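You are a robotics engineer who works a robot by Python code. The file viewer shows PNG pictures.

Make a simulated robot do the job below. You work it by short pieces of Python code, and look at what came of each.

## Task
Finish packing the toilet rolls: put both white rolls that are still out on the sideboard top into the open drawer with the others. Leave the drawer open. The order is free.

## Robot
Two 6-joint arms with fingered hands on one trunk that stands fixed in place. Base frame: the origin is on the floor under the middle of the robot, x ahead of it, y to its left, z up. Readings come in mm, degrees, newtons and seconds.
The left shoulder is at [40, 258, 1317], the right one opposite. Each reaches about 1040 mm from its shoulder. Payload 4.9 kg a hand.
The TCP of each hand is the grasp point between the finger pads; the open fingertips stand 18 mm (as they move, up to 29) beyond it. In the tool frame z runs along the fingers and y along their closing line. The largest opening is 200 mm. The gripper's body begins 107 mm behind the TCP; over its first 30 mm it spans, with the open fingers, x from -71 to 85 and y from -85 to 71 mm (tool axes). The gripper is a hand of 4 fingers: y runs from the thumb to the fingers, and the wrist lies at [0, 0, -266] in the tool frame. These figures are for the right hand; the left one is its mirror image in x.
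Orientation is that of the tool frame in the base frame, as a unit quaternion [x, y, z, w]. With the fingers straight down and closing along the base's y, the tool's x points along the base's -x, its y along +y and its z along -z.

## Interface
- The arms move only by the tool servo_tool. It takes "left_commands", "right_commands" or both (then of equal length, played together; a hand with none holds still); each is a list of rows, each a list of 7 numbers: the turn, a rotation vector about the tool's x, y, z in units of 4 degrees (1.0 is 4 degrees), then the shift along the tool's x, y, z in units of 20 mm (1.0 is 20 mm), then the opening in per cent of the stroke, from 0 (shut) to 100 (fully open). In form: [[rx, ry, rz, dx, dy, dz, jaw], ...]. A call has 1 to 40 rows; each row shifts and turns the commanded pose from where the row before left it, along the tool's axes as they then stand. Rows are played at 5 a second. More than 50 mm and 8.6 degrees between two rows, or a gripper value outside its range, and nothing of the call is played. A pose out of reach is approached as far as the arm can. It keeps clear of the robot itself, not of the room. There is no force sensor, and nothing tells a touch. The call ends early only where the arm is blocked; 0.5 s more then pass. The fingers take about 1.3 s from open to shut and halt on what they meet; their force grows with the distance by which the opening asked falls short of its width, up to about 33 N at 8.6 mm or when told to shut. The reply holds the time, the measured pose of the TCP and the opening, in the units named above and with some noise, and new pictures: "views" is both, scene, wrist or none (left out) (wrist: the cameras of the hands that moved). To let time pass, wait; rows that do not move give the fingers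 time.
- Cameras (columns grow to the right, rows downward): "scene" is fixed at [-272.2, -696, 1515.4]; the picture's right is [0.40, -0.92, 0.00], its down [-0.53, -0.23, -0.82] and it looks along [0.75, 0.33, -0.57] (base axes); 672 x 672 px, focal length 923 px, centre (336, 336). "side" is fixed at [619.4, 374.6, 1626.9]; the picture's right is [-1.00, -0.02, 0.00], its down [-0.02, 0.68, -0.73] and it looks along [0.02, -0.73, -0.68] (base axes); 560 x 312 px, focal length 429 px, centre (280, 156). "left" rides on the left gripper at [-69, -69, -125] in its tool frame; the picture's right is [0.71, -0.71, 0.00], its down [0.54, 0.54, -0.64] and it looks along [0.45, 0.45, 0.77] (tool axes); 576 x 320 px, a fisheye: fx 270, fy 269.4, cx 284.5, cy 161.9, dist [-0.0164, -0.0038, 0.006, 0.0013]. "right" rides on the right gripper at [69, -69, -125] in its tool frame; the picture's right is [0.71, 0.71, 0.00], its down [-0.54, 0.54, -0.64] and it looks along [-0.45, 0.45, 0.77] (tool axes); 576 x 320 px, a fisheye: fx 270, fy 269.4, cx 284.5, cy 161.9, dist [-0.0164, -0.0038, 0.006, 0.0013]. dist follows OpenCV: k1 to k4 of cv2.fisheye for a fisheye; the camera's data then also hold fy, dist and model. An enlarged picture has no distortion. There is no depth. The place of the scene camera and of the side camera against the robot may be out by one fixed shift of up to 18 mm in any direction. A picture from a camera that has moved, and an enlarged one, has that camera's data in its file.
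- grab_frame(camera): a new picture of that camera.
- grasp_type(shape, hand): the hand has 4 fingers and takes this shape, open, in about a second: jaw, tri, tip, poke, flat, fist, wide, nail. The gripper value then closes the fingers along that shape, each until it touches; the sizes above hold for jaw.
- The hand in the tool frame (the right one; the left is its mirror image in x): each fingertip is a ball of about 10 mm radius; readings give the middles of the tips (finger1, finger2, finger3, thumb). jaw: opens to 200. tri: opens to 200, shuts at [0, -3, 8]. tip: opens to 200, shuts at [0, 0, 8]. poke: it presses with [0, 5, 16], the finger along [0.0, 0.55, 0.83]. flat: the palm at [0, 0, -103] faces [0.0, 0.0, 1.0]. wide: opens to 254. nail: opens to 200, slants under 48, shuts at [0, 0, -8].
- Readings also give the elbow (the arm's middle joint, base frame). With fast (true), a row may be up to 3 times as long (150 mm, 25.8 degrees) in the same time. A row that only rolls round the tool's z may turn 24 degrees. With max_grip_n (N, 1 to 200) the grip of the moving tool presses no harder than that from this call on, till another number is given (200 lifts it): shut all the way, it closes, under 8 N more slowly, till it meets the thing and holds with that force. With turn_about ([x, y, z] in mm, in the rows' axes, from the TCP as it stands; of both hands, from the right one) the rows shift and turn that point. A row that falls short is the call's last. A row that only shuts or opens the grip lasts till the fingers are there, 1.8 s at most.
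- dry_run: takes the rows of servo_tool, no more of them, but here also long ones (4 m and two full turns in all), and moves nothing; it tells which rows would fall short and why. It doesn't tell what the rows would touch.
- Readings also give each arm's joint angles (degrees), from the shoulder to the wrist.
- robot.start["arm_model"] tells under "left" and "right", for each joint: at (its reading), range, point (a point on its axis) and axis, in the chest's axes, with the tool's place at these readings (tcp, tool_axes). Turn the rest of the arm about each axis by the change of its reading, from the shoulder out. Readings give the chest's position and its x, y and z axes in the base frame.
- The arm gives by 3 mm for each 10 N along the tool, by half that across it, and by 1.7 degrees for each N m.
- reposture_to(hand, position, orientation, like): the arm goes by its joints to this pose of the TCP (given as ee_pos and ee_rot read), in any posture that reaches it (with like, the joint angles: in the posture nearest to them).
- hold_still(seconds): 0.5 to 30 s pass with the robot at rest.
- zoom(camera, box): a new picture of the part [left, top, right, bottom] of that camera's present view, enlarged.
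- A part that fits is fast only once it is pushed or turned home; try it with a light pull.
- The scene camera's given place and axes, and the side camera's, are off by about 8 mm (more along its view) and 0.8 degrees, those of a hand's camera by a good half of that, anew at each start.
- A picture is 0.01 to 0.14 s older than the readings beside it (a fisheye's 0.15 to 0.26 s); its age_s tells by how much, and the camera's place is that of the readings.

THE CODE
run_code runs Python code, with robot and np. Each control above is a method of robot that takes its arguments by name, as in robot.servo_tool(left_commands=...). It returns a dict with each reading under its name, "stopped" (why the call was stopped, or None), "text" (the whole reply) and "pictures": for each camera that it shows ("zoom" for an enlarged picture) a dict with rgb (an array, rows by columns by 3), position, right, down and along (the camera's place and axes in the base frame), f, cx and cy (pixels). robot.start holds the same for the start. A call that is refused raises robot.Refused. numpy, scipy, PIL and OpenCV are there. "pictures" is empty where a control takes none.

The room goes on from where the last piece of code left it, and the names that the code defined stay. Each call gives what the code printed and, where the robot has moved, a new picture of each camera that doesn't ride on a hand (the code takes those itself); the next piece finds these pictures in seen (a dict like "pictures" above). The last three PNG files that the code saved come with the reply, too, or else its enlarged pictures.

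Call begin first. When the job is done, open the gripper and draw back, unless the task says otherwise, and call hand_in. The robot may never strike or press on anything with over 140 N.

Request:
begin()

```text
The code runs in /workdir/runs/start0.
time: 0.0
left_ee_pos: [736.3, 256.5, 893.8]
left_ee_rot: [0.001, 1.0, 0.0, 0.0]
left_grip_width: 199.8
left_shape: jaw
left_fingertips: [[-110.0, -0.2, 8.7], [-0.6, 109.7, 7.6], [110.2, -0.3, 8.6], [0.2, -110.1, 7.6]]
left_joint angles: [48.7, 0.0, 0.0, 55.3, 132.5, 130.9, -137.5]
left_elbow: [343.0, 258.0, 1098.4]
right_ee_pos: [476.8, -543.2, 1101.5]
right_ee_rot: [0.192, 0.981, 0.001, 0.0]
right_grip_width: 200.0
right_shape: jaw
right_fingertips: [[109.6, 0.2, 8.3], [0.1, 110.3, 8.6], [-109.1, 0.2, 8.0], [0.3, -109.9, 7.8]]
right_joint angles: [-7.9, 111.2, 0.0, 104.4, 136.1, -92.1, -26.6]
right_elbow: [90.9, -606.7, 1447.7]
chest position: [-0.8, -1.0, 1316.6]
chest axes: [[1.0, 0.0, 0.0], [0.0, 1.0, 0.0], [0.0, 0.0, 1.0]]
at 0 s; pictures: scene, side
```

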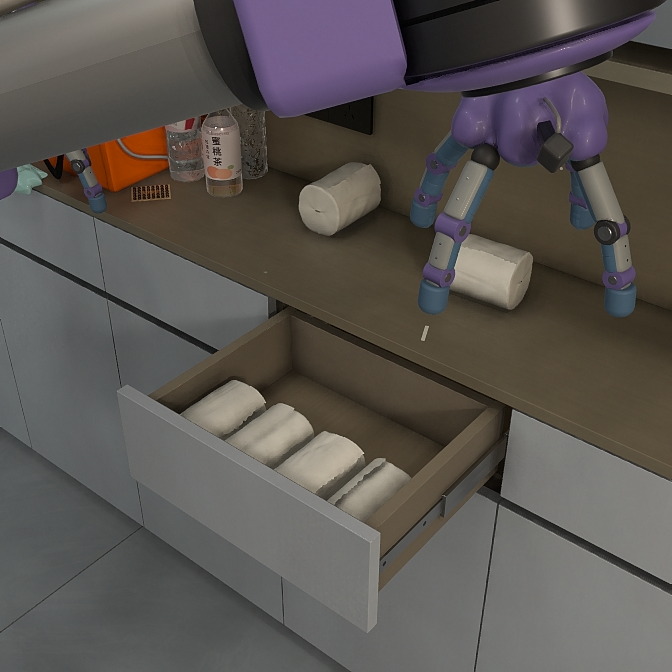

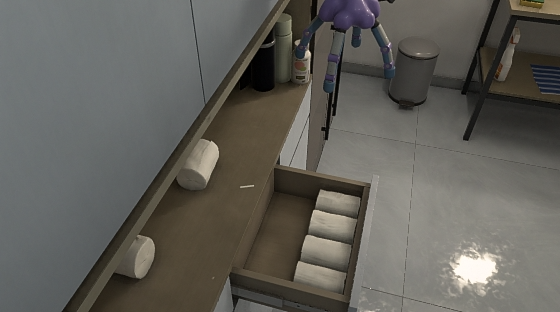

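```python
import json
from PIL import Image
print(robot.start.keys())
print(robot.start['arm_model'])
print(robot.start['text'])
for k,p in robot.start['pictures'].items():
    print(k,{a:b for a,b in p.items() if a!='rgb'})
P={}
for c in ['left','right']:
    r=robot.grab_frame(camera=c)
    p=r['pictures'][c]; P[c]=p
    print(c,{a:b for a,b in p.items() if a!='rgb'})
    Image.fromarray(p['rgb']).resize((1152,640),Image.LANCZOS).save(c+'.png')
```

```text
dict_keys(['stopped', 'text', 'time', 'left_ee_pos', 'left_ee_rot', 'left_grip_width', 'left_shape', 'left_fingertips', 'left_joint angles', 'left_elbow', 'right_ee_pos', 'right_ee_rot', 'right_grip_width', 'right_shape', 'right_fingertips', 'right_joint angles', 'right_elbow', 'chest position', 'chest axes', 'pictures', 'arm_model'])
{'left': {'at': [48.68, 0.0, 0.0, 55.26, 132.47, 130.85, -137.53], 'range': [[-66.0, 170.0], [-23.0, 147.0], [0.0, 0.0], [2.0, 144.0], [-164.0, 164.0], [-164.0, 164.0], [-172.0, 172.0]], 'point': [[40.0, 181.6, 0.0], [40.0, 258.1, 0.0], [124.1, 258.1, -73.9], [341.9, 258.1, -221.8], [473.4, 258.1, -222.9], [735.9, 258.1, -157.7], [736.0, 258.0, -212.7]], 'axis': [[0.0, -1.0, 0.0], [0.6602, 0.0, 0.7511], [0.0, 0.0, 0.0], [0.0, -1.0, 0.0], [-0.9705, 0.0, -0.241], [-0.6394, 0.5848, 0.4993], [-0.0008, 0.0007, 1.0]], 'slides': [False, False, False, False, False, False, False], 'tcp': [736.1, 257.9, -423.4], 'tool_axes': [[-1.0, -0.0004, -0.0008], [-0.0004, 1.0, -0.0007], [0.0008, -0.0007, -1.0]]}, 'right': {'at': [-7.94, 111.23, 0.0, 104.4, 136.15, -92.08, -26.64], 'range': [[-66.0, 170.0], [-23.0, 147.0], [0.0, 0.0], [2.0, 144.0], [-164.0, 164.0], [-164.0, 164.0], [-172.0, 172.0]], 'point': [[40.0, -181.7, 0.0], [40.0, -258.1, 0.0], [45.6, -362.5, 40.1], [91.1, -606.0, 129.3], [221.3, -606.0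, 111.2], [477.5, -543.3, 50.9], [477.5, -543.3, -4.1]], 'axis': [[0.0, -1.0, 0.0], [-0.9904, 0.0, 0.1381], [0.0, 0.0, 0.0], [0.1287, 0.3621, 0.9232], [0.9469, 0.2318, -0.2229], [0.57, -0.6518, -0.5002], [-0.0001, 0.0, -1.0]], 'slides': [False, False, False, False, False, False, False], 'tcp': [477.5, -543.3, -214.9], 'tool_axes': [[-0.9259, 0.3777, 0.0001], [0.3777, 0.9259, 0.0], [-0.0001, 0.0, -1.0]]}}
time: 0.0
left_ee_pos: [736.3, 256.5, 893.8]
left_ee_rot: [0.001, 1.0, 0.0, 0.0]
left_grip_width: 199.8
left_shape: jaw
left_fingertips: [[-110.0, -0.2, 8.7], [-0.6, 109.7, 7.6], [110.2, -0.3, 8.6], [0.2, -110.1, 7.6]]
left_joint angles: [48.7, 0.0, 0.0, 55.3, 132.5, 130.9, -137.5]
left_elbow: [343.0, 258.0, 1098.4]
right_ee_pos: [476.8, -543.2, 1101.5]
right_ee_rot: [0.192, 0.981, 0.001, 0.0]
right_grip_width: 200.0
right_shape: jaw
right_fingertips: [[109.6, 0.2, 8.3], [0.1, 110.3, 8.6], [-109.1, 0.2, 8.0], [0.3, -109.9, 7.8]]
right_joint angles: [-7.9, 111.2, 0.0, 104.4, 136.1, -92.1, -26.6]
right_elbow: [90.9, -606.7, 1447.7]
chest position: [-0.8, -1.0, 1316.6]
chest axes: [[1.0, 0.0, 0.0], [0.0, 1.0, 0.0], [0.0, 0.0, 1.0]]
scene {'position': array([-272.2, -696. , 1515.4]), 'right': array([ 0.3967, -0.918 ,  0.    ]), 'down': array([-0.5255, -0.2271, -0.8199]), 'along': array([ 0.7527,  0.3253, -0.5725]), 'f': 923.2, 'cx': 336.0, 'cy': 336.0, 'age_s': 0.077}
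right {'position': array([ 386.7, -580. , 1226.4]), 'right': array([-0.3866,  0.9223, -0.0019]), 'down': array([0.7057, 0.2971, 0.6432]), 'along': array([ 0.5937,  0.2472, -0.7657]), 'f': 270.0, 'cx': 284.5, 'cy': 161.9, 'fy': 269.4, 'dist': array([-0.0164, -0.0038,  0.006 ,  0.0013]), 'model': 'fisheye', 'age_s': 0.184}
left {'position': array([ 804.7,  189.6, 1019.7]), 'right': array([-0.7057, -0.7086,  0.0015]), 'down': array([-0.5423,  0.5414,  0.6424]), 'along': array([-0.4561,  0.4525, -0.7663]), 'f': 270.0, 'cx': 284.5, 'cy': 161.9, 'fy': 269.4, 'dist': array([-0.0164, -0.0038,  0.006 ,  0.0013]), 'model': 'fisheye', 'age_s': 0.173}
side {'position': array([ 619.4,  374.6, 1626.9]), 'right': array([-0.9997, -0.0234,  0.    ]), 'down': array([-0.0159,  0.6794, -0.7336]), 'along': array([ 0.0172, -0.7334, -0.6796]), 'f': 428.6, 'cx': 280.0, 'cy': 156.0, 'age_s': 0.097}
left {'position': array([ 804.7,  189.6, 1019.7]), 'right': array([-0.7057, -0.7086,  0.0015]), 'down': array([-0.5423,  0.5414,  0.6424]), 'along': array([-0.4561,  0.4525, -0.7663]), 'f': 270.0, 'cx': 284.5, 'cy': 161.9, 'fy': 269.4, 'dist': array([-0.0164, -0.0038,  0.006 ,  0.0013]), 'model': 'fisheye', 'age_s': 0.173}
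right {'position': array([ 386.7, -580. , 1226.4]), 'right': array([-0.3866,  0.9223, -0.0019]), 'down': array([0.7057, 0.2971, 0.6432]), 'along': array([ 0.5937,  0.2472, -0.7657]), 'f': 270.0, 'cx': 284.5, 'cy': 161.9, 'fy': 269.4, 'dist': array([-0.0164, -0.0038,  0.006 ,  0.0013]), 'model': 'fisheye', 'age_s': 0.184}
at 0 s; pictures: left.png, right.png
```

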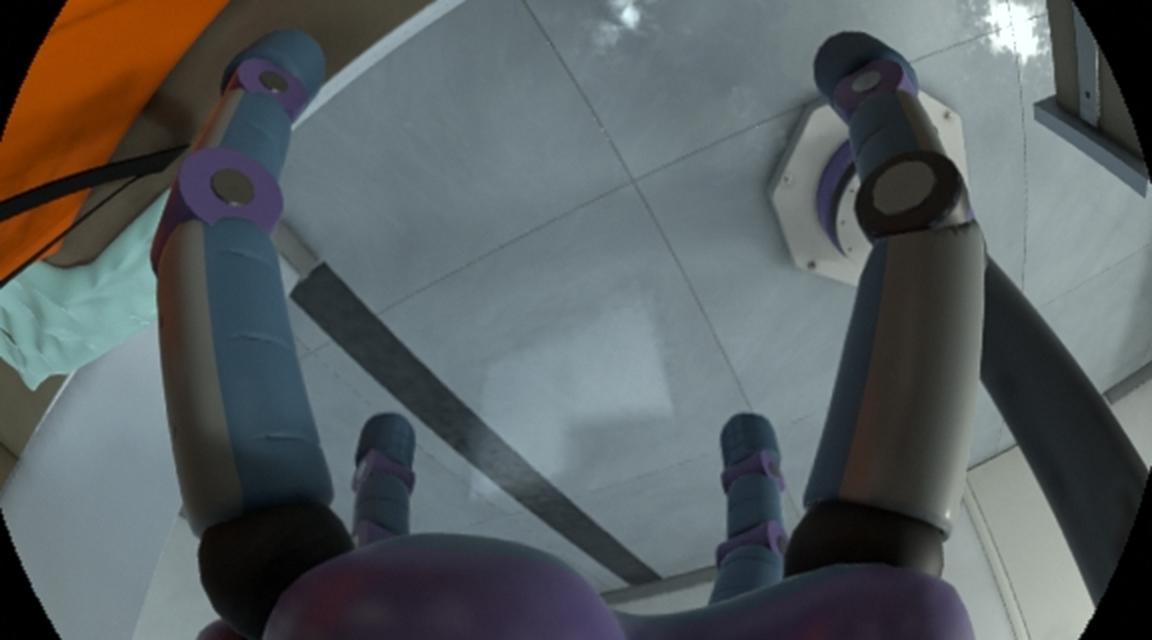

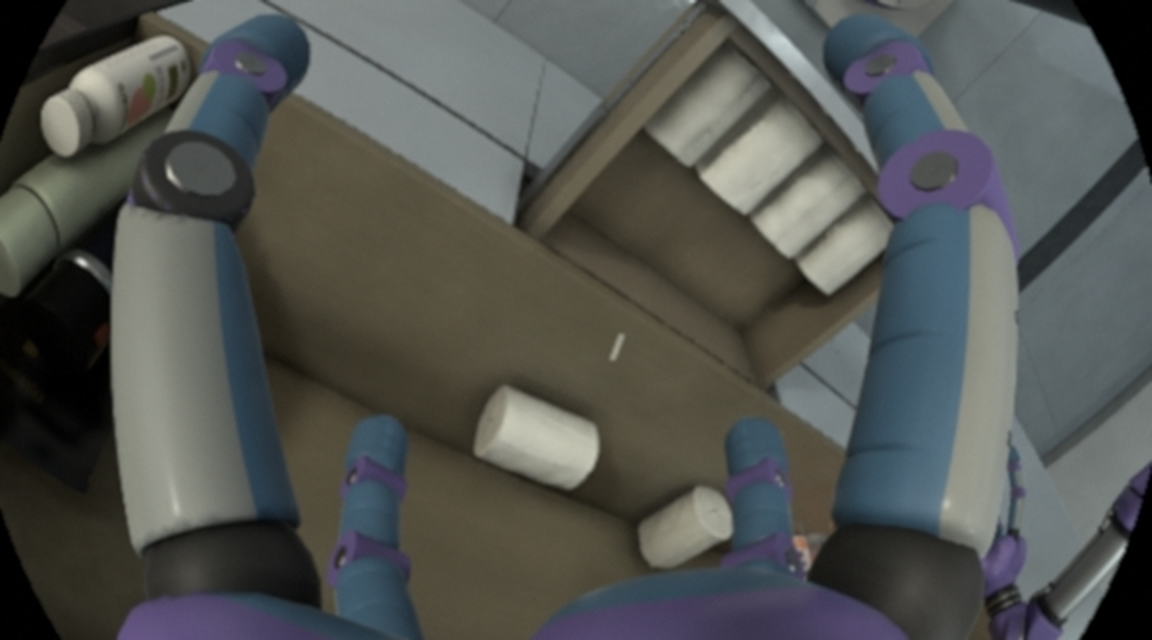

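```python
import cv2
from scipy.spatial.transform import Rotation as R
def ray(p,u,v):
    x=(u-p['cx'])/p['f']; y=(v-p['cy'])/p.get('fy',p['f'])
    if p.get('model')=='fisheye':
        td=np.hypot(x,y); k=p['dist']; t=td
        for _ in range(20):
            t=td/(1+k[0]*t**2+k[1]*t**4+k[2]*t**6+k[3]*t**8)
        s=np.sin(t)/max(td,1e-9); d=np.array([x*s,y*s,np.cos(t)])
    else: d=np.array([x,y,1.])
    w=d[0]*np.array(p['right'])+d[1]*np.array(p['down'])+d[2]*np.array(p['along'])
    return np.array(p['position'],float), w/np.linalg.norm(w)
def proj(p,X):
    X=np.asarray(X,float)-p['position']
    c=np.array([X@p['right'],X@p['down'],X@p['along']])
    if p.get('model')=='fisheye':
        r=np.hypot(c[0],c[1]); t=np.arctan2(r,c[2]); k=p['dist']
        td=t*(1+k[0]*t**2+k[1]*t**4+k[2]*t**6+k[3]*t**8)
        return np.array([p['cx']+p['f']*td*c[0]/max(r,1e-9),p['cy']+p['fy']*td*c[1]/max(r,1e-9)])
    return np.array([p['cx']+p['f']*c[0]/c[2],p['cy']+p.get('fy',p['f'])*c[1]/c[2]])
def tri(*obs):
    A=np.zeros((3,3));b=np.zeros(3);rs=[]
    for p,u,v in obs:
        o,d=ray(p,u,v);M=np.eye(3)-np.outer(d,d);A+=M;b+=M@o;rs.append((o,M))
    X=np.linalg.solve(A,b)
    return X.round(1),[round(float(np.linalg.norm(M@(X-o))),1) for o,M in rs]
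def atz(p,u,v,z):
    o,d=ray(p,u,v); return (o+d*(z-o[2])/d[2]).round(1)
S0=robot.start['pictures']
z1=robot.zoom(camera='scene',box=[270,120,570,420])['pictures']['zoom']
z2=robot.zoom(camera='side',box=[100,110,400,312])['pictures']['zoom']
z3=robot.zoom(camera='scene',box=[100,280,530,650])['pictures']['zoom']
for z in (z1,z2,z3): print(z['rgb'].shape,{a:b for a,b in z.items() if a!='rgb'})
```

```text
(672, 672, 3) {'position': array([-272.2, -696. , 1515.4]), 'right': array([ 0.3967, -0.918 ,  0.    ]), 'down': array([-0.5255, -0.2271, -0.8199]), 'along': array([ 0.7527,  0.3253, -0.5725]), 'f': 2067.9, 'cx': 147.8, 'cy': 483.8, 'age_s': 0.077}
(312, 560, 3) {'position': array([ 619.4,  374.6, 1626.9]), 'right': array([-0.9997, -0.0234,  0.    ]), 'down': array([-0.0159,  0.6794, -0.7336]), 'along': array([ 0.0172, -0.7334, -0.6796]), 'f': 662.0, 'cx': 326.3, 'cy': 71.0, 'age_s': 0.097}
(672, 672, 3) {'position': array([-272.2, -696. , 1515.4]), 'right': array([ 0.3967, -0.918 ,  0.    ]), 'down': array([-0.5255, -0.2271, -0.8199]), 'along': array([ 0.7527,  0.3253, -0.5725]), 'f': 1442.7, 'cx': 368.8, 'cy': 146.9, 'age_s': 0.077}
at 0 s; pictures: 004_zoom.png, 005_zoom.png, 006_zoom.png
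```

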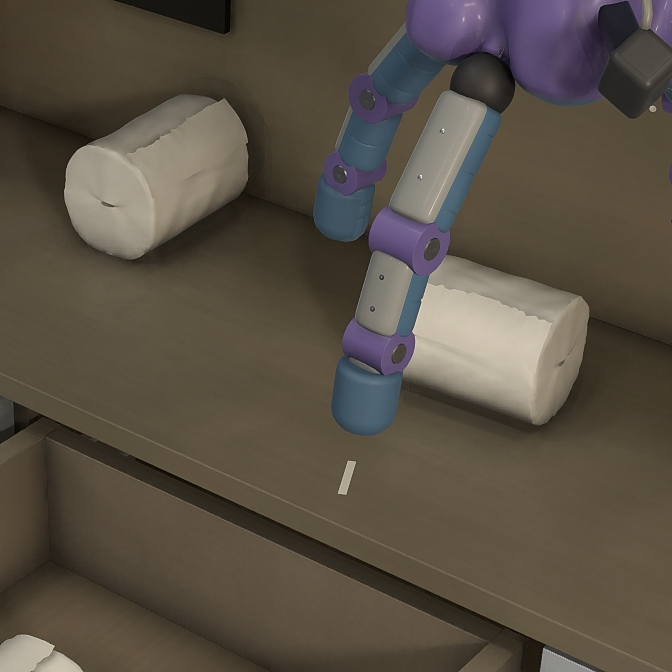

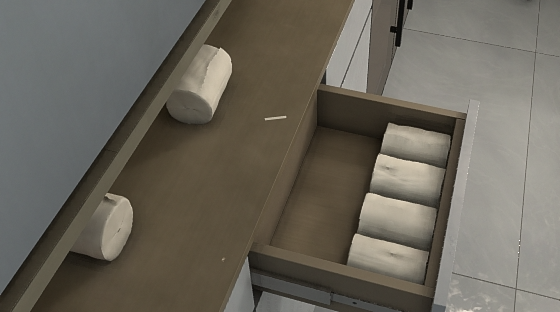

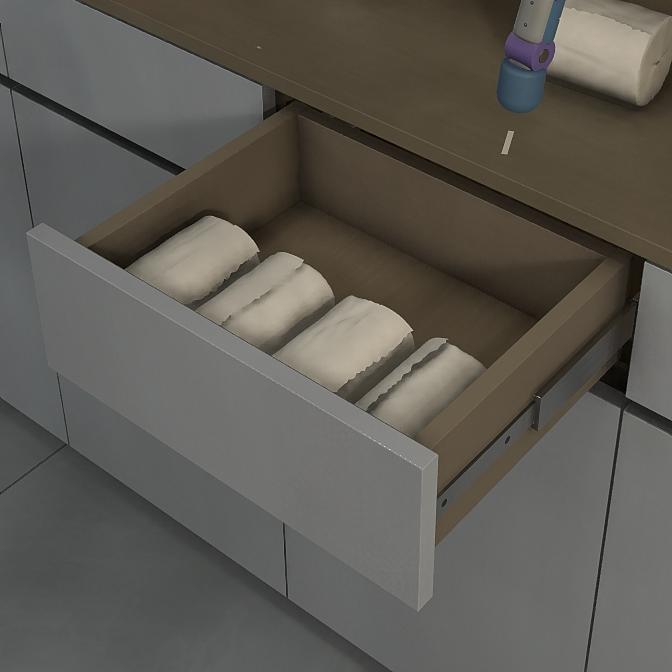

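```python
pr=P['right']
print('tape',tri((z1,347,477),(z2,275.5,118),(pr,617/2,347/2)))
print('tape',tri((z1,347,477),(z2,275.5,118)),tri((z1,347,477),(pr,617/2,347/2)),tri((z2,275.5,118),(pr,617/2,347/2)))
print('speck',tri((z3,259,47),(z2,223,259)))
print('front panel top near(right) outer',tri((z3,421,470),(z2,478,101)))
print('front panel top near(right) inner',tri((z3,437,457),(z2,469,100)))
print('inner floor back left',tri((z3,302,202),(pr,742/2,331/2)))
print('inner top back left',tri((z3,298,114),(z2,270,246)),tri((z3,298,114),(pr,755/2,378/2)))
print('inner top back right',tri((z3,604,258),(z2,318,91)),tri((z3,604,258),(pr,541/2,236/2)))
print('rollB end centre',tri((z1,108,203),(z2,118,229),(pr,714/2,515/2)))
print('rollA end centre',tri((z1,563,361),(pr,487/2,423/2)))
```

```text
tape (array([ 722.3, -392.1,  804.4]), [6.9, 1.7, 7.2])
tape (array([ 724.1, -397.6,  799.6]), [0.4, 0.4]) (array([ 719.4, -392.7,  806.2]), [7.0, 7.0]) (array([ 721.5, -387.1,  809.8]), [1.7, 1.7])
speck (array([ 777.5, -126.2,  800.7]), [1.5, 1.5])
front panel top near(right) outer (array([ 364.2, -463.1,  779.3]), [4.1, 4.1])
front panel top near(right) inner (array([ 380.1, -467.8,  777.5]), [3.2, 3.2])
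inner floor back left (array([ 722.8, -189.9,  681.7]), [9.1, 9.1])
inner top back left (array([ 724.9, -182.1,  763. ]), [12.2, 12.2]) (array([ 722.5, -193. ,  779.2]), [3.4, 3.4])
inner top back right (array([ 655.2, -507.6,  757.3]), [0.7, 0.7]) (array([ 655.2, -503.2,  756.6]), [4.0, 4.0])
rollB end centre (array([ 919.1, -141.9,  849. ]), [10.9, 2.8, 10.5])
rollA end centre (array([ 903.6, -480.2,  802.4]), [5.4, 5.4])
at 0 s; pictures: none, as the robot has not moved
```

```python
sc=S0['scene'];sd=S0['side']
print('front edge scene',[atz(sc,u,v,800) for u,v in [(100,215),(270,295),(510,403),(671,476)]])
print('front edge side',[atz(sd,u,v,800) for u,v in [(311,85),(274,165),(213,311)]])
print('back edge scene',[atz(z1,u,v,800) for u,v in [(0,106),(260,200),(600,320),(671,345)]])
for nm,p,pts in [('rollB',z1,[(108,203),(120,259),(100,143)]),('rollA',z1,[(563,361),(540,423),(585,298)])]:
    print(nm,[atz(p,u,v,845) for u,v in pts])
z4=robot.zoom(camera='scene',box=[540,0,672,132])['pictures']['zoom']
z5=robot.zoom(camera='side',box=[100,0,380,156])['pictures']['zoom']
z6=robot.zoom(camera='side',box=[40,156,320,312])['pictures']['zoom']
```

```text
front edge scene [array([835.7, 211.2, 800. ]), array([ 725.6, -160.9,  800. ]), array([ 621.3, -542.3,  800. ]), array([ 566.5, -739.4,  800. ])]
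front edge side [array([ 541.7, -881.3,  800. ]), array([ 656.1, -480.6,  800. ]), array([766.2, -49. , 800. ])]
back edge scene [array([1116.2,   35.8,  800. ]), array([1044.1, -219.1,  800. ]), array([ 969.7, -495.1,  800. ]), array([ 955.9, -546.3,  800. ])]
rollB [array([ 914.6, -152.6,  845. ]), array([ 843.6, -193.5,  845. ]), array([1000.2, -107.5,  845. ])]
rollA [array([ 833. , -498.3,  845. ]), array([ 758.8, -503. ,  845. ]), array([ 915.6, -492.2,  845. ])]
at 0 s; pictures: 007_zoom.png, 008_zoom.png, 009_zoom.png
```

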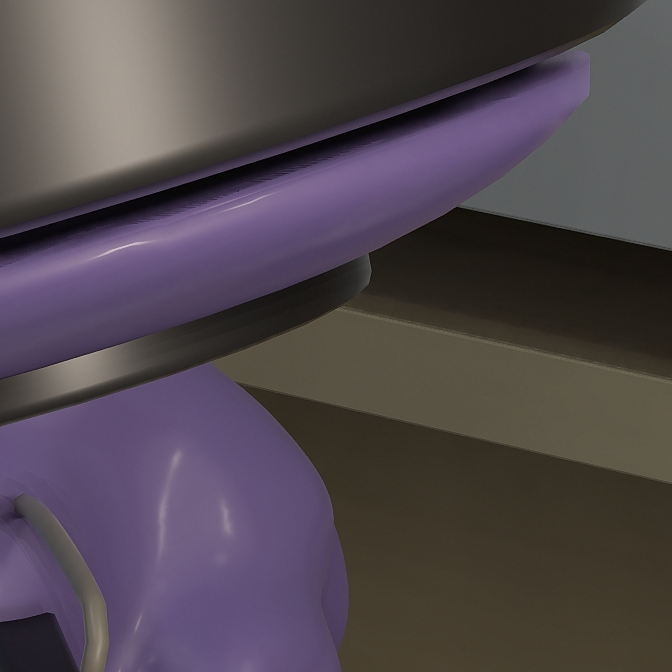

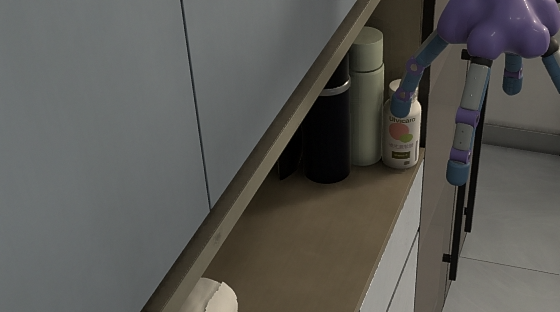

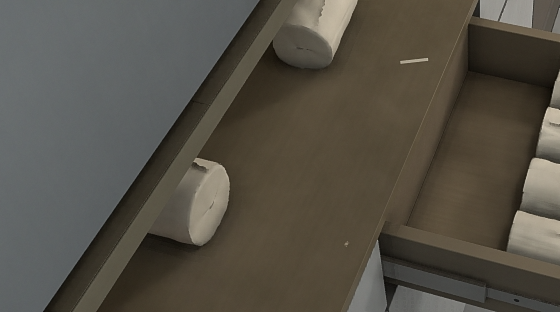

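```python
def plane(p,a,b):
    o,d1=ray(p,*a);_,d2=ray(p,*b);n=np.cross(d1,d2);n/=np.linalg.norm(n);return n,n@o
def line2(pl1,pl2,ys=(-600,-400,-200,0)):
    out=[]
    for y in ys:
        A=np.array([pl1[0],pl2[0],[0,1,0]]);out.append(np.linalg.solve(A,[pl1[1],pl2[1],y]).round(0))
    return out
th=np.radians(15.4)
N=np.array([np.cos(th),-np.sin(th),0]);T=np.array([np.sin(th),np.cos(th),0]);Z=np.array([0,0,1.])
def toS(X): X=np.asarray(X,float);return np.array([X@N,X@T,X[2]]).round(1)
def frS(s): return s[0]*N+s[1]*T+s[2]*Z
for nm,a,b in [('shelf top',plane(z4,(340,306),(672,378)),plane(z6,(283,0),(72,312))),
 ('shelf bot',plane(z4,(238,383),(672,484)),plane(z6,(297,0),(100,312))),
 ('door bot',plane(z4,(458,207),(672,250)),plane(z6,(258,0),(43,312))),
 ('counter front top',plane(z1,(0,374),(672,640)),plane(z6,(475,0),(343,312)))]:
    print(nm,[toS(x) for x in line2(a,b)])
for nm,X in [('tape',[722,-392,803]),('panel',[364,-463,779]),('panel in',[380,-468,778]),('backright',[655,-505,757]),('backleft',[723,-187,765]),('floorleft',[723,-190,682]),('rollBend',[919,-142,849])]:
    print(nm,toS(X))
```

```text
shelf top [array([ 754.2, -414.6, 1231. ]), array([ 752.2, -207.7, 1230. ]), array([ 7.511e+02, -6.000e-01,  1.230e+03]), array([ 749.1,  206.3, 1230. ])]
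shelf bot [array([ 768.6, -410.6, 1207. ]), array([ 761.8, -205.1, 1210. ]), array([7.550e+02, 5.000e-01, 1.212e+03]), array([ 748.1,  206.1, 1215. ])]
door bot [array([ 765.7, -411.4, 1249. ]), array([ 760.8, -205.3, 1249. ]), array([7.559e+02, 8.000e-01, 1.250e+03]), array([ 751. ,  206.9, 1250. ])]
counter front top [array([ 756.1, -414.1,  823. ]), array([ 755.1, -206.9,  814. ]), array([7.55e+02, 5.00e-01, 8.05e+02]), array([753.9, 207.7, 797. ])]
tape [ 800.2 -186.2  803. ]
panel [ 473.9 -349.7  779. ]
panel in [ 490.6 -350.3  778. ]
backright [ 765.6 -312.9  757. ]
backleft [746.7  11.7 765. ]
floorleft [747.5   8.8 682. ]
rollBend [923.7 107.1 849. ]
at 0 s; pictures: none, as the robot has not moved
```

```python
last=robot.start
def upd(r):
    global last
    last=r; return r
def pose(h='right',r=None):
    r=r or last
    return np.array(r[h+'_ee_pos'],float),R.from_quat(r[h+'_ee_rot'])
JAW={'right':100,'left':100}
def rows_to(p0,R0,p1,R1,j0,j1,step=25,dstep=5,nmin=1):
    rv=(R0.inv()*R1).as_rotvec()
    n=max(nmin,int(np.ceil(np.linalg.norm(p1-p0)/step)),int(np.ceil(np.degrees(np.linalg.norm(rv))/dstep)))
    rows=[]
    for i in range(n):
        Ri=R0*R.from_rotvec(rv*i/n)
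        d=Ri.inv().apply((p1-p0)/n)
        rows.append(list(np.degrees(rv/n)/4)+list(d/20)+[float(j0+(j1-j0)*(i+1)/n)])
    return [[float(x) for x in r] for r in rows]
def show(r,h='right'):
    p,Rr=pose(h,r)
    print('t',r['time'],'stop',r['stopped'],'pos',p,'S',toS(p),'z',Rr.apply([0,0,1]).round(3),'y',Rr.apply([0,1,0]).round(3),'w',r[h+'_grip_width'],'q',r[h+'_joint angles'],'elb',r[h+'_elbow'])
def move(p1,R1=None,jaw=None,h='right',step=25,dstep=5,views='none',nmin=1,**kw):
    p0,R0=pose(h)
    if R1 is None:R1=R0
    j1=JAW[h] if jaw is None else jaw
    rows=rows_to(p0,R0,np.asarray(p1,float),R1,JAW[h],j1,step,dstep,nmin)
    for k in range(0,len(rows),40):
        r=upd(robot.servo_tool(**{h+'_commands':rows[k:k+40]},views=views,**kw))
        if r['stopped']: break
    JAW[h]=j1
    show(r,h); p,Rr=pose(h)
    print('   err',(p-p1).round(1),round(np.degrees((R1.inv()*Rr).magnitude()),1))
    return r
def dry(p1,R1,h='right',step=25,dstep=5):
    p0,R0=pose(h)
    rows=rows_to(p0,R0,np.asarray(p1,float),R1,JAW[h],JAW[h],step,dstep)
    if len(rows)>40: rows=rows_to(p0,R0,np.asarray(p1,float),R1,JAW[h],JAW[h],1e9,1e9,40)
    r=robot.dry_run(**{h+'_commands':rows}); return r['text']
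p0,R0=pose()
move(p0-70*N)
for s in ['tri','tip','poke','nail','jaw']:
    r=upd(robot.grasp_type(shape=s,hand='right'))
    print(s,r['right_fingertips'],r['right_grip_width'])
print(r['text'])
```

```text
t 1.1 stop None pos [ 458.8 -537.9 1102. ] S [ 585.2 -396.7 1102. ] z [ 0.002  0.002 -1.   ] y [0.377 0.926 0.002] w 200.0 q [5.0, 93.1, 0.0, 108.2, 132.5, -114.8, -11.6] elb [69.2, -632.4, 1338.8]
   err [ 49.5 -13.3   0.5] 0.1
tri [[109.6, 0.2, 8.3], [0.1, 110.3, 8.6], [-109.1, 0.2, 8.0], [0.3, -109.9, 7.8]] 200.0
tip [[144.9, -0.3, -12.4], [0.1, 110.3, 8.6], [-145.0, 0.5, -11.5], [0.3, -109.9, 7.8]] 200.0
poke [[32.1, 0.0, -35.3], [-0.5, 31.0, -37.2], [-32.6, -0.3, -37.9], [0.0, 0.7, 7.8]] 0.0
nail [[136.2, -0.2, -4.3], [0.0, 106.5, 8.9], [-138.9, -0.2, -7.7], [0.1, -109.2, 8.5]] 190.4
jaw [[110.1, 0.0, 7.6], [0.4, 110.3, 8.5], [-111.4, -0.2, 8.2], [0.6, -109.7, 8.1]] 199.4
time: 6.4
left_ee_pos: [736.3, 256.7, 893.8]
left_ee_rot: [0.001, 1.0, 0.0, 0.0]
left_grip_width: 199.8
left_shape: jaw
left_fingertips: [[-110.0, -0.2, 8.7], [-0.6, 109.7, 7.6], [110.2, -0.3, 8.6], [0.2, -110.1, 7.6]]
left_joint angles: [48.7, 0.0, 0.0, 55.3, 132.5, 130.9, -137.5]
left_elbow: [343.0, 258.0, 1098.4]
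right_ee_pos: [458.4, -537.9, 1102.0]
right_ee_rot: [0.192, 0.981, 0.001, 0.0]
right_grip_width: 199.4
right_shape: jaw
right_fingertips: [[110.1, 0.0, 7.6], [0.4, 110.3, 8.5], [-111.4, -0.2, 8.2], [0.6, -109.7, 8.1]]
right_joint angles: [4.9, 93.2, 0.0, 108.1, 132.6, -114.8, -11.6]
right_elbow: [69.2, -632.4, 1338.8]
chest position: [-0.8, -1.0, 1316.6]
chest axes: [[1.0, 0.0, 0.0], [0.0, 1.0, 0.0], [0.0, 0.0, 1.0]]
at 6 s; pictures: scene, side
```

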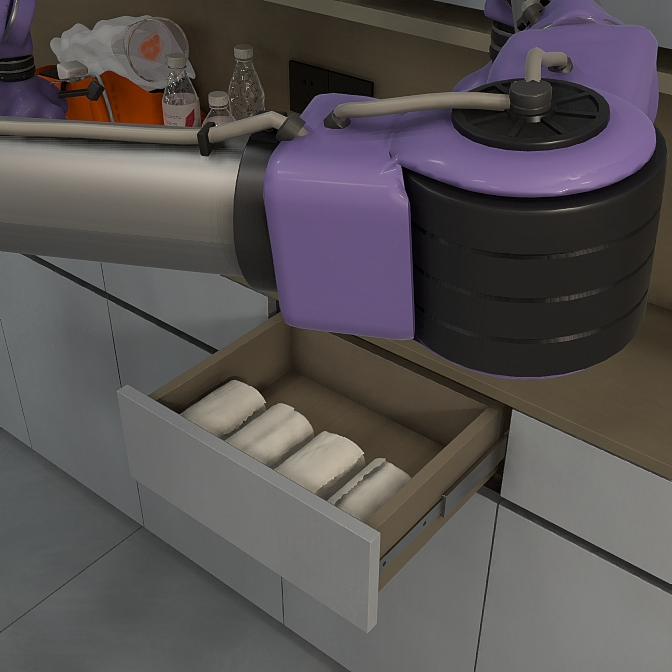

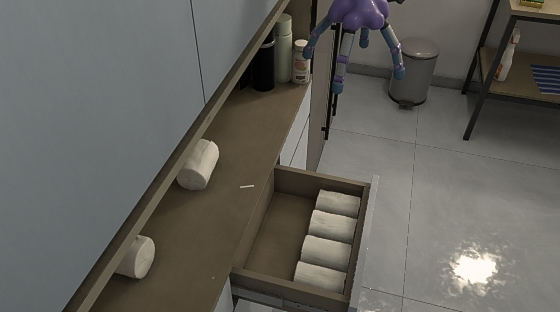

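```python
p0,R0=pose()
print(dry(p0-50*N,R0))
def grip(j,h='right',n=1,**kw):
    r=upd(robot.servo_tool(**{h+'_commands':[[0,0,0,0,0,0,float(j)]]*n},views='none',**kw)); JAW[h]=j
    print('jaw',j,'w',r[h+'_grip_width'],r[h+'_fingertips'],r['stopped']); return r
for s in ['tri','tip','jaw']:
    r=upd(robot.grasp_type(shape=s,hand='right')); print(s)
    for j in [70,55,40,20]: r=grip(j)
print(r['text'])
grip(100)
```

```text
right hand would fall short: row 1, 2, 3 (row 1: the arm can't take that pose from this posture; short by 17.0 mm and 0.0 degrees; no clear posture reaches the last pose from here; it does with the tool turned by [-14.0, 6.0, 0.0] degrees about the base axes)
right fingertips at the last pose, as now bent (base frame): [[308.0, -483.0, 1094.0], [451.0, -423.0, 1094.0], [513.0, -566.0, 1094.0], [368.0, -626.0, 1094.0]]
tri
jaw 70 w 139.1 [[78.5, -0.5, 8.1], [-0.2, 78.3, 7.4], [-78.4, -0.2, 7.5], [1.4, -81.1, 8.1]] None
jaw 55 w 109.5 [[63.2, -0.1, 8.8], [0.2, 63.7, 7.9], [-64.1, -0.1, 8.2], [0.4, -65.5, 7.2]] None
jaw 40 w 77.8 [[49.2, -0.2, 7.5], [-0.9, 48.2, 8.6], [-49.4, -0.9, 7.9], [0.4, -49.7, 7.0]] None
jaw 20 w 39.2 [[20.4, 0.3, 4.9], [0.3, 22.1, 5.1], [-22.1, 0.0, 4.5], [-0.7, -24.9, 4.8]] None
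tip
jaw 70 w 140.4 [[145.5, 0.1, -12.7], [-0.1, 79.4, 8.4], [-141.6, 0.0, -9.4], [0.0, -79.6, 8.2]] None
jaw 55 w 109.6 [[144.2, 0.6, -11.3], [0.0, 64.2, 7.9], [-146.4, 0.5, -12.8], [0.4, -63.6, 7.9]] None
jaw 40 w 79.6 [[142.8, -0.4, -11.3], [0.0, 49.4, 8.2], [-143.9, -0.3, -11.0], [0.3, -48.9, 8.8]] None
jaw 20 w 40.3 [[145.0, 0.6, -13.7], [0.3, 29.7, 8.0], [-143.2, -0.4, -9.0], [0.0, -30.1, 7.8]] None
jaw
jaw 70 w 139.0 [[79.1, -0.3, 7.6], [-0.2, 79.3, 7.8], [-79.3, 0.3, 8.0], [-0.4, -80.0, 8.3]] None
jaw 55 w 109.6 [[64.0, 0.0, 7.4], [0.2, 65.1, 8.1], [-63.8, -0.4, 8.5], [-0.3, -65.3, 8.1]] None
jaw 40 w 78.8 [[48.7, -0.1, 8.1], [-0.2, 48.8, 8.1], [-48.9, 0.5, 7.5], [0.0, -49.5, 7.5]] None
jaw 20 w 39.5 [[29.1, 0.1, 7.6], [0.1, 29.1, 8.6], [-28.9, -0.1, 7.6], [-0.9, -30.2, 8.6]] None
time: 26.6
left_ee_pos: [736.3, 256.7, 893.8]
left_ee_rot: [0.001, 1.0, 0.0, 0.0]
left_grip_width: 199.8
left_shape: jaw
left_fingertips: [[-110.0, -0.2, 8.7], [-0.6, 109.7, 7.6], [110.2, -0.3, 8.6], [0.2, -110.1, 7.6]]
left_joint angles: [48.7, 0.0, 0.0, 55.3, 132.5, 130.9, -137.5]
left_elbow: [343.0, 258.0, 1098.4]
right_ee_pos: [458.4, -537.9, 1102.1]
right_ee_rot: [0.192, 0.981, 0.001, 0.0]
right_grip_width: 39.5
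right_shape: jaw
right_fingertips: [[29.1, 0.1, 7.6], [0.1, 29.1, 8.6], [-28.9, -0.1, 7.6], [-0.9, -30.2, 8.6]]
right_joint angles: [4.9, 93.2, 0.0, 108.1, 132.6, -114.8, -11.6]
right_elbow: [69.2, -632.4, 1338.8]
right joints allow a turn about the tool's z of: [180.0, -170.0]
chest position: [-0.8, -1.0, 1316.6]
chest axes: [[1.0, 0.0, 0.0], [0.0, 1.0, 0.0], [0.0, 0.0, 1.0]]
jaw 100 w 199.2 [[110.3, 0.1, 8.2], [-0.3, 110.1, 8.3], [-109.7, -0.3, 7.7], [0.0, -109.9, 7.9]] None
at 28 s; pictures: scene, side
```

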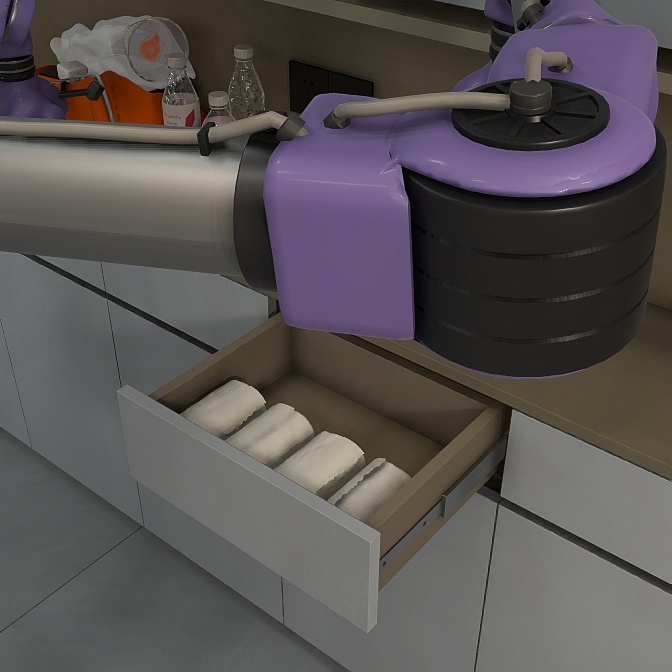

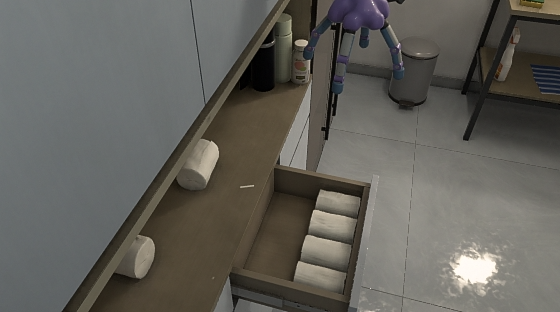

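```python
from scipy.optimize import least_squares
AM=robot.start['arm_model'];CH=np.array([-0.8,-1.0,1316.6])
def fk(q,h='right',full=False):
    m=AM[h];Rm=np.eye(3);t=np.zeros(3);pts=[];axs=[]
    for i in range(7):
        a=np.array(m['axis'][i]);p=np.array(m['point'][i])
        pts.append(Rm@p+t+CH);axs.append(Rm@a)
        if np.linalg.norm(a)<.5: continue
        Ri=R.from_rotvec(a/np.linalg.norm(a)*np.radians(q[i]-m['at'][i])).as_matrix()
        t=t+Rm@(p-Ri@p);Rm=Rm@Ri
    pos=Rm@np.array(m['tcp'])+t+CH;Rt=R.from_matrix(Rm@np.array(m['tool_axes']).T)
    return (pos,Rt,np.array(pts),np.array(axs)) if full else (pos,Rt)
idx=[0,1,3,4,5,6]
def ik(p,Rt,q0,h='right'):
    rg=np.array(AM[h]['range'])[idx]
    def f(x):
        q=np.zeros(7);q[idx]=x;pp,Rr=fk(q,h)
        return np.r_[pp-p,(Rr*Rt.inv()).as_rotvec()*300]
    s=least_squares(f,np.clip(np.array(q0,float)[idx],rg[:,0]+.1,rg[:,1]-.1),bounds=(rg[:,0],rg[:,1]),max_nfev=60)
    q=np.zeros(7);q[idx]=s.x;return q.round(1),round(float(np.linalg.norm(s.fun)),1)
def ikall(p,Rt,h='right',n=25):
    rng=np.random.default_rng(0);rg=np.array(AM[h]['range']);out=[];best=None
    for _ in range(n):
        q,e=ik(p,Rt,rng.uniform(rg[:,0],rg[:,1]),h)
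        if best is None or e<best[1]:best=(q,e)
        if e<1 and not any(np.abs(q-o).max()<3 for o in out):out.append(q)
    return out,best
pp,Rr,pts,axs=fk(last['right_joint angles'],full=True);print(pp,Rr.as_quat(),pts.round(0))
def ori(zdir,ydir):
    z=np.array(zdir,float);z/=np.linalg.norm(z);y=np.array(ydir,float);y-=z*(y@z);y/=np.linalg.norm(y)
    return R.from_matrix(np.c_[np.cross(y,z),y,z])
def tilt(a,yaw=0,roll=0):
    # fingers tilted a deg from straight down toward the wall (N turned by yaw about z)
    Ry=R.from_euler('z',yaw,degrees=True);n=Ry.apply(N);t=Ry.apply(T)
    return ori(np.sin(np.radians(a))*n-np.cos(np.radians(a))*Z,t)*R.from_euler('z',roll,degrees=True)
np.set_printoptions(suppress=True,linewidth=150)
for nm,s,a,yw in [('A',[960,-190,845],45,0),('A',[960,-190,845],30,0),('B',[970,110,845],60,20),('B',[940,110,845],55,15),('drawer',[680,-150,720],0,0),('drawer',[680,-60,720],15,0),('view',[720,-100,980],45,0)]:
    o,b=ikall(frS(s),tilt(a,yw),n=12);print(nm,s,a,yw,o,b)
```

```text
[ 457.33315348 -539.41358977 1102.43492587] [ 1.93068913e-01  9.81185168e-01 -9.55097390e-05 -2.28102379e-04] [[  39. -183. 1317.]
 [  39. -259. 1317.]
 [  39. -371. 1323.]
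 [  70. -632. 1340.]
 [ 201. -623. 1351.]
 [ 457. -539. 1368.]
 [ 457. -539. 1313.]]
A [960, -190, 845] 45 0 [array([ 39.9,  11.4,   0. ,  50.7,  15.3, -54.5, -64.3])] (array([ 39.9,  11.4,   0. ,  50.7,  15.3, -54.5, -64.3]), 0.0)
A [960, -190, 845] 30 0 [array([ 55.2,  11.3,   0. ,  30.3,  21. , -65.9, -65.3])] (array([ 55.2,  11.3,   0. ,  30.3,  21. , -65.9, -65.3]), 0.0)
B [970, 110, 845] 60 20 [] (array([ 59. ,  -6.6,   0. ,   9.7, 160.9,  10.5, 101.2]), 5.0)
B [940, 110, 845] 55 15 [array([ 47.9,  -9.3,   0. ,  32.3, 150.5,  31. , 100.6]), array([ 47.9,  -9.3,   0. ,  32.3, -13.7, -31. , -63.6])] (array([ 47.9,  -9.3,   0. ,  32.3, 150.5,  31. , 100.6]), 0.0)
drawer [680, -150, 720] 0 0 [array([ 23.5,   7.1,   0. ,  70.4, 148.2, 115.4,  64.7]), array([  23.5,    7.1,    0. ,   70.4,   44.8, -115.3,  -38.7])] (array([ 23.5,   7.1,   0. ,  70.4, 148.2, 115.4,  64.7]), 0.0)
drawer [680, -60, 720] 15 0 [array([ 16.2,  -4.7,   0. ,  79.7, 141.4,  97.8,  76.5]), array([ 16.2,  -4.7,   0. ,  79.7,  21.1, -97.8, -43.8])] (array([ 16.2,  -4.7,   0. ,  79.7, 141.4,  97.8,  76.5]), 0.0)
view [720, -100, 980] 45 0 [array([ 11.6,  -5.2,   0. , 114.7, 134.5,  98.5,  70.2]), array([ 11.6,  -5.2,   0. , 114.7,  14.8, -98.5, -49.5])] (array([ 11.6,  -5.2,   0. , 114.7, 134.5,  98.5,  70.2]), 0.0)
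at 28 s; pictures: none, as the robot has not moved
```

```python
def snap(c='right',name=None,scale=2):
    r=robot.grab_frame(camera=c);p=r['pictures'][c]
    if name:
        im=Image.fromarray(p['rgb']);im.resize((im.width*scale,im.height*scale),Image.LANCZOS).save(name+'.png')
    return p
tp,tR=frS([690,-190,980]),tilt(35)
d=dry(tp,tR);print(d)
if 'short' not in d:
    move(tp,tR); robot.hold_still(seconds=0.5)
    V1=snap('right','v1')
```

```text
every row is in reach
right fingertips at the last pose, as now bent (base frame): [[532.0, -344.0, 910.0], [648.0, -261.0, 973.0], [706.0, -391.0, 1036.0], [590.0, -474.0, 973.0]]
t 31.5 stop stopped in row 11 (right hand): the arm was blocked; the commanded pose is now the measured one pos [ 596.7 -388.3  992.3] S [ 678.4 -215.9  992.3] z [ 0.542 -0.086 -0.836] y [0.238 0.97  0.055] w 199.3 q [-37.2, 147.8, 0.0, 120.5, 49.8, -25.1, 37.1] elb [258.6, -459.2, 1546.3]
   err [-18.1 -21.9  12.3] 4.0
at 32 s; pictures: scene, side, v1.png
```

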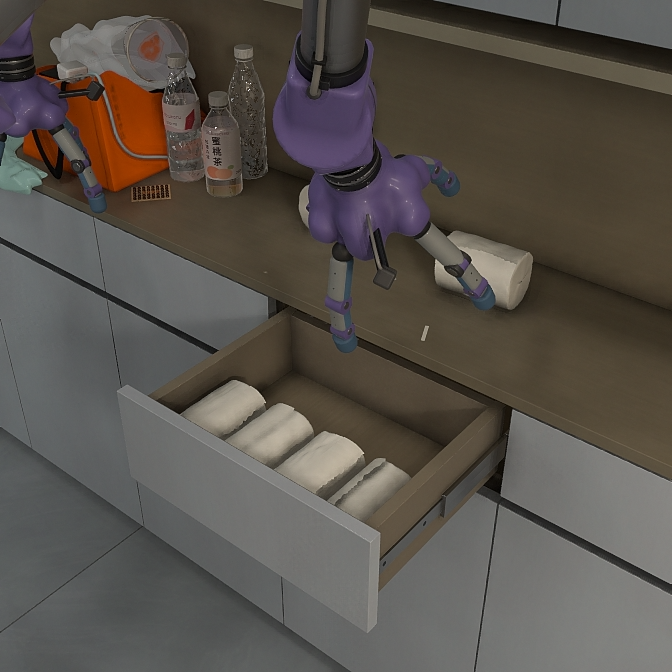

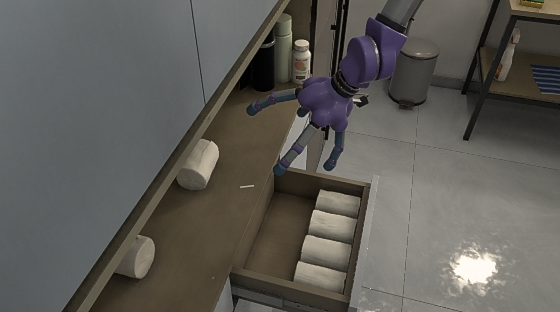

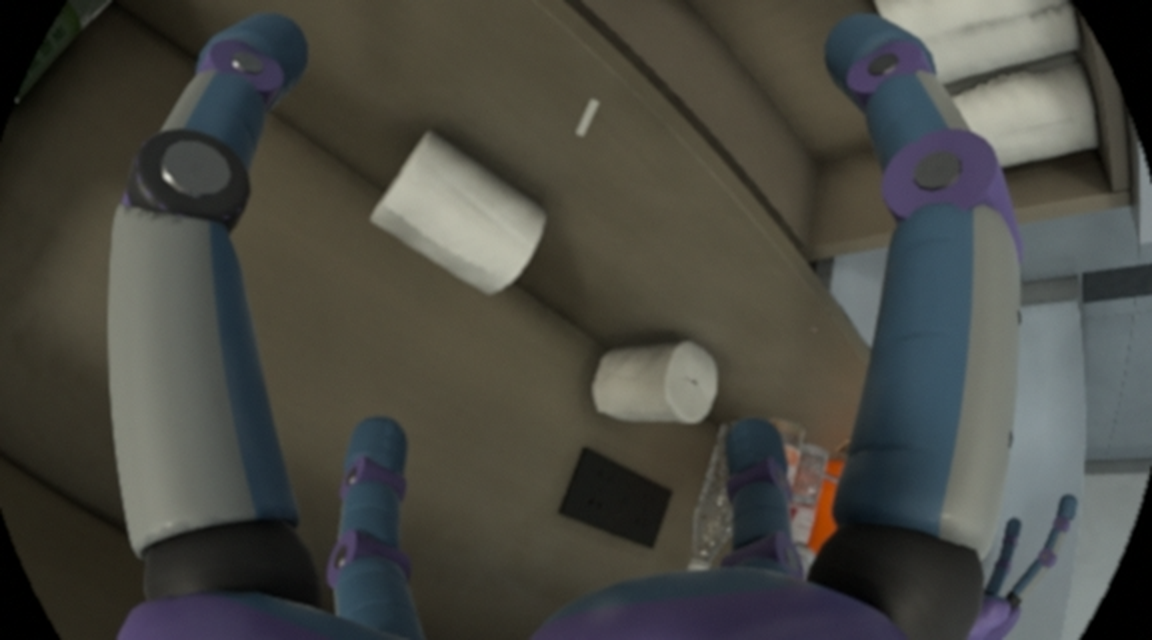

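```python
print(last['text'])
def handpts(pos,Rt,rad=120):
    L=np.array([[rad,0,18],[-rad,0,18],[0,rad,18],[0,-rad,18],[85,-85,-125],[0,0,-266]])
    return pos+Rt.apply(L)
def simpath(q0,q1,rad=120):
    mx=-1e9;mz=1e9;out=[]
    for s in np.linspace(0,1,11):
        q=np.array(q0)*(1-s)+np.array(q1)*s
        pos,Rt,pts,_=fk(q,full=True);H=handpts(pos,Rt,rad)
        mx=max(mx,(H@N).max());mz=min(mz,H[:,2].min());out.append(toS(pos).round(0))
    return round(mx),round(mz),out
qn=last['right_joint angles']
for s,a in [([560,-300,1000],20),([500,-350,980],10),([520,-450,1000],20),([450,-400,950],0),([600,-300,1000],35)]:
    o,b=ikall(frS(s),tilt(a),n=30);print(s,a)
    for q in o: print('  ',q,simpath(qn,q)[:2])
```

```text
time: 31.5
left_ee_pos: [736.3, 256.4, 893.7]
left_ee_rot: [0.001, 1.0, 0.0, 0.0]
left_grip_width: 199.9
left_shape: jaw
left_fingertips: [[-110.0, -0.2, 8.7], [-0.6, 109.7, 7.6], [110.2, -0.3, 8.6], [0.2, -110.1, 7.6]]
left_joint angles: [48.7, 0.0, 0.0, 55.3, 132.5, 130.9, -137.5]
left_elbow: [343.0, 258.0, 1098.4]
right_ee_pos: [596.7, -388.3, 992.3]
right_ee_rot: [0.123, 0.95, -0.008, 0.286]
right_grip_width: 199.3
right_shape: jaw
right_fingertips: [[110.3, 0.1, 8.2], [-0.3, 110.1, 8.3], [-109.7, -0.3, 7.7], [0.0, -109.9, 7.9]]
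right_joint angles: [-37.2, 147.8, 0.0, 120.5, 49.8, -25.1, 37.1]
right_elbow: [258.6, -459.2, 1546.3]
right joints allow a turn about the tool's z of: [0.0, 0.0]
chest position: [-0.8, -1.0, 1316.6]
chest axes: [[1.0, 0.0, 0.0], [0.0, 1.0, 0.0], [0.0, 0.0, 1.0]]
stopped in row 11 (right hand): the arm was blocked; the commanded pose is now the measured one
[560, -300, 1000] 20
[500, -350, 980] 10
[520, -450, 1000] 20
[450, -400, 950] 0
[600, -300, 1000] 35
at 32 s; pictures: none, as the robot has not moved
```

```python
for s,a in [([560,-150,1000],20),([520,-150,980],10),([600,-150,1000],20),([450,-150,950],0),([620,-150,1000],35),([520,-150,1050],0)]:
    o,b=ikall(frS(s),tilt(a),n=30);print(s,a,b)
    for q in o: print('  ',q,simpath(qn,q)[:2])
```

```text
[560, -150, 1000] 20 (array([   7.8,    4.5,    0. ,  132.1,   73.3, -164. ,   -0.8]), 17.1)
[520, -150, 980] 10 (array([   3.8,   24.9,    0. ,  133.1,  104.5, -164. ,   19.6]), 40.8)
[600, -150, 1000] 20 (array([ 13.9,   7.5,   0. , 125. , 108.5, 164. ,  32.3]), 9.8)
[450, -150, 950] 0 (array([-31.8, 147. ,   0. , 136.4, 112.1, -26.5, -13.7]), 44.8)
[620, -150, 1000] 35 (array([  6.6,   3.9,   0. , 130.2, 128.1, 129.3,  56.8]), 0.0)
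   [  6.6   3.9   0.  130.2 128.1 129.3  56.8] (790, 911)
   [   6.6    3.9    0.   130.2   41.1 -129.2  -30.2] (802, 882)
[520, -150, 1050] 0 (array([-19.6, 147. ,   0. , 128.4, -56.6,  41.2, 121.5]), 51.7)
at 32 s; pictures: none, as the robot has not moved
```

```python
for s,a in [([620,-150,1000],35),([620,-150,1000],50),([600,-170,980],45),([640,-190,1000],50),([600,-150,1000],60)]:
    o,b=ikall(frS(s),tilt(a),n=20);print(s,a,b)
    for q in o:
        mx,mz,out=simpath(qn,q,60);print('  ',q,mx,mz);print('     ',[list(map(int,x)) for x in out])
```

```text
[620, -150, 1000] 35 (array([  6.6,   3.9,   0. , 130.2, 128.1, 129.3,  56.8]), 0.0)
   [  6.6   3.9   0.  130.2 128.1 129.3  56.8] 745 944
      [[679, -216, 992], [648, -169, 1002], [642, -115, 1061], [657, -95, 1158], [680, -132, 1257], [697, -217, 1319], [703, -318, 1315], [698, -387, 1244], [684, -385, 1136], [660, -299, 1039], [620, -150, 1000]]
   [   6.6    3.9    0.   130.2   41.1 -129.2  -30.2] 759 923
      [[679, -216, 992], [697, -261, 1012], [703, -300, 1021], [702, -328, 1021], [695, -343, 1014], [685, -343, 1002], [674, -328, 989], [662, -299, 979], [650, -257, 976], [636, -206, 982], [620, -150, 1000]]
[620, -150, 1000] 50 (array([ -5.7,  -2. ,   0. , 135.4, 137.6,  96.6,  71.2]), 0.0)
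   [ -5.7  -2.    0.  135.4 137.6  96.6  71.2] 739 940
      [[679, -216, 992], [639, -181, 985], [623, -131, 1018], [630, -100, 1085], [651, -110, 1162], [675, -161, 1218], [689, -233, 1229], [690, -292, 1190], [678, -304, 1117], [654, -255, 1041], [620, -150, 1000]]
   [ -5.7  -2.    0.  135.4  16.2 -96.6 -50.2] 742 917
      [[679, -216, 992], [684, -248, 996], [683, -270, 995], [680, -281, 990], [675, -283, 984], [669, -276, 979], [663, -262, 976], [655, -241, 976], [646, -215, 980], [635, -184, 988], [620, -150, 1000]]
[600, -170, 980] 45 (array([ -7.7,   7.6,   0. , 136.6, 141.4, 103.8,  74.9]), 0.0)
   [ -7.7   7.6   0.  136.6 141.4 103.8  74.9] 739 924
      [[679, -216, 992], [637, -178, 984], [619, -125, 1019], [626, -94, 1088], [649, -105, 1166], [675, -160, 1222], [691, -236, 1232], [690, -300, 1189], [674, -318, 1110], [643, -272, 1028], [600, -170, 980]]
   [  -7.7    7.6    0.   136.6   26.5 -103.8  -40. ] 741 906
      [[679, -216, 992], [682, -249, 995], [680, -274, 993], [674, -288, 987], [666, -293, 979], [658, -289, 972], [648, -276, 966], [638, -257, 964], [627, -232, 964], [614, -203, 970], [600, -170, 980]]
[640, -190, 1000] 50 (array([ -5.2,  19.1,   0. , 133.7, 150.1,  97.4,  85.8]), 0.0)
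   [ -5.2  19.1   0.  133.7 150.1  97.4  85.8] 749 942
      [[679, -216, 992], [642, -180, 988], [627, -131, 1022], [637, -99, 1088], [661, -107, 1164], [689, -154, 1222], [709, -225, 1238], [715, -288, 1206], [705, -312, 1135], [680, -279, 1055], [640, -190, 1000]]
   [ -5.2  19.1   0.  133.7  29.4 -97.4 -34.9] 745 929
      [[679, -216, 992], [686, -247, 1000], [688, -271, 1004], [686, -288, 1003], [683, -295, 999], [678, -295, 994], [672, -286, 990], [665, -271, 988], [658, -249, 988], [650, -222, 992], [640, -190, 1000]]
[600, -150, 1000] 60 (array([-17.1,  -9.9,   0. , 138.8, 142.3,  72.2,  76.6]), 0.0)
   [-17.1  -9.9   0.  138.8 142.3  72.2  76.6] 739 927
      [[679, -216, 992], [631, -191, 970], [604, -145, 983], [600, -108, 1028], [615, -100, 1086], [636, -128, 1134], [653, -177, 1153], [657, -224, 1134], [647, -244, 1086], [626, -219, 1032], [600, -150, 1000]]
   [-17.1  -9.9   0.  138.8   2.4 -72.1 -63.4] 739 892
      [[679, -216, 992], [671, -239, 982], [660, -249, 970], [650, -249, 959], [641, -240, 952], [634, -225, 950], [628, -208, 954], [623, -190, 963], [618, -175, 975], [611, -162, 988], [600, -150, 1000]]
at 32 s; pictures: none, as the robot has not moved
```

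```python
grip(40)
try:
    r=upd(robot.reposture_to(hand='right',position=[float(x) for x in frS([620,-150,1000])],orientation=[float(x) for x in tilt(50).as_quat()],like=[-5.7,-2.,0.,135.4,16.2,-96.6,-50.2]))
    show(r);print(r['text'][-300:])
except robot.Refused as e: print(e)
```

```text
jaw 40 w 77.1 [[44.3, -0.3, 7.5], [-0.3, 44.6, 7.3], [-45.1, 0.0, 7.2], [1.1, -46.9, 6.5]] None
it found no way there; nothing moved
at 35 s; pictures: scene, side
```

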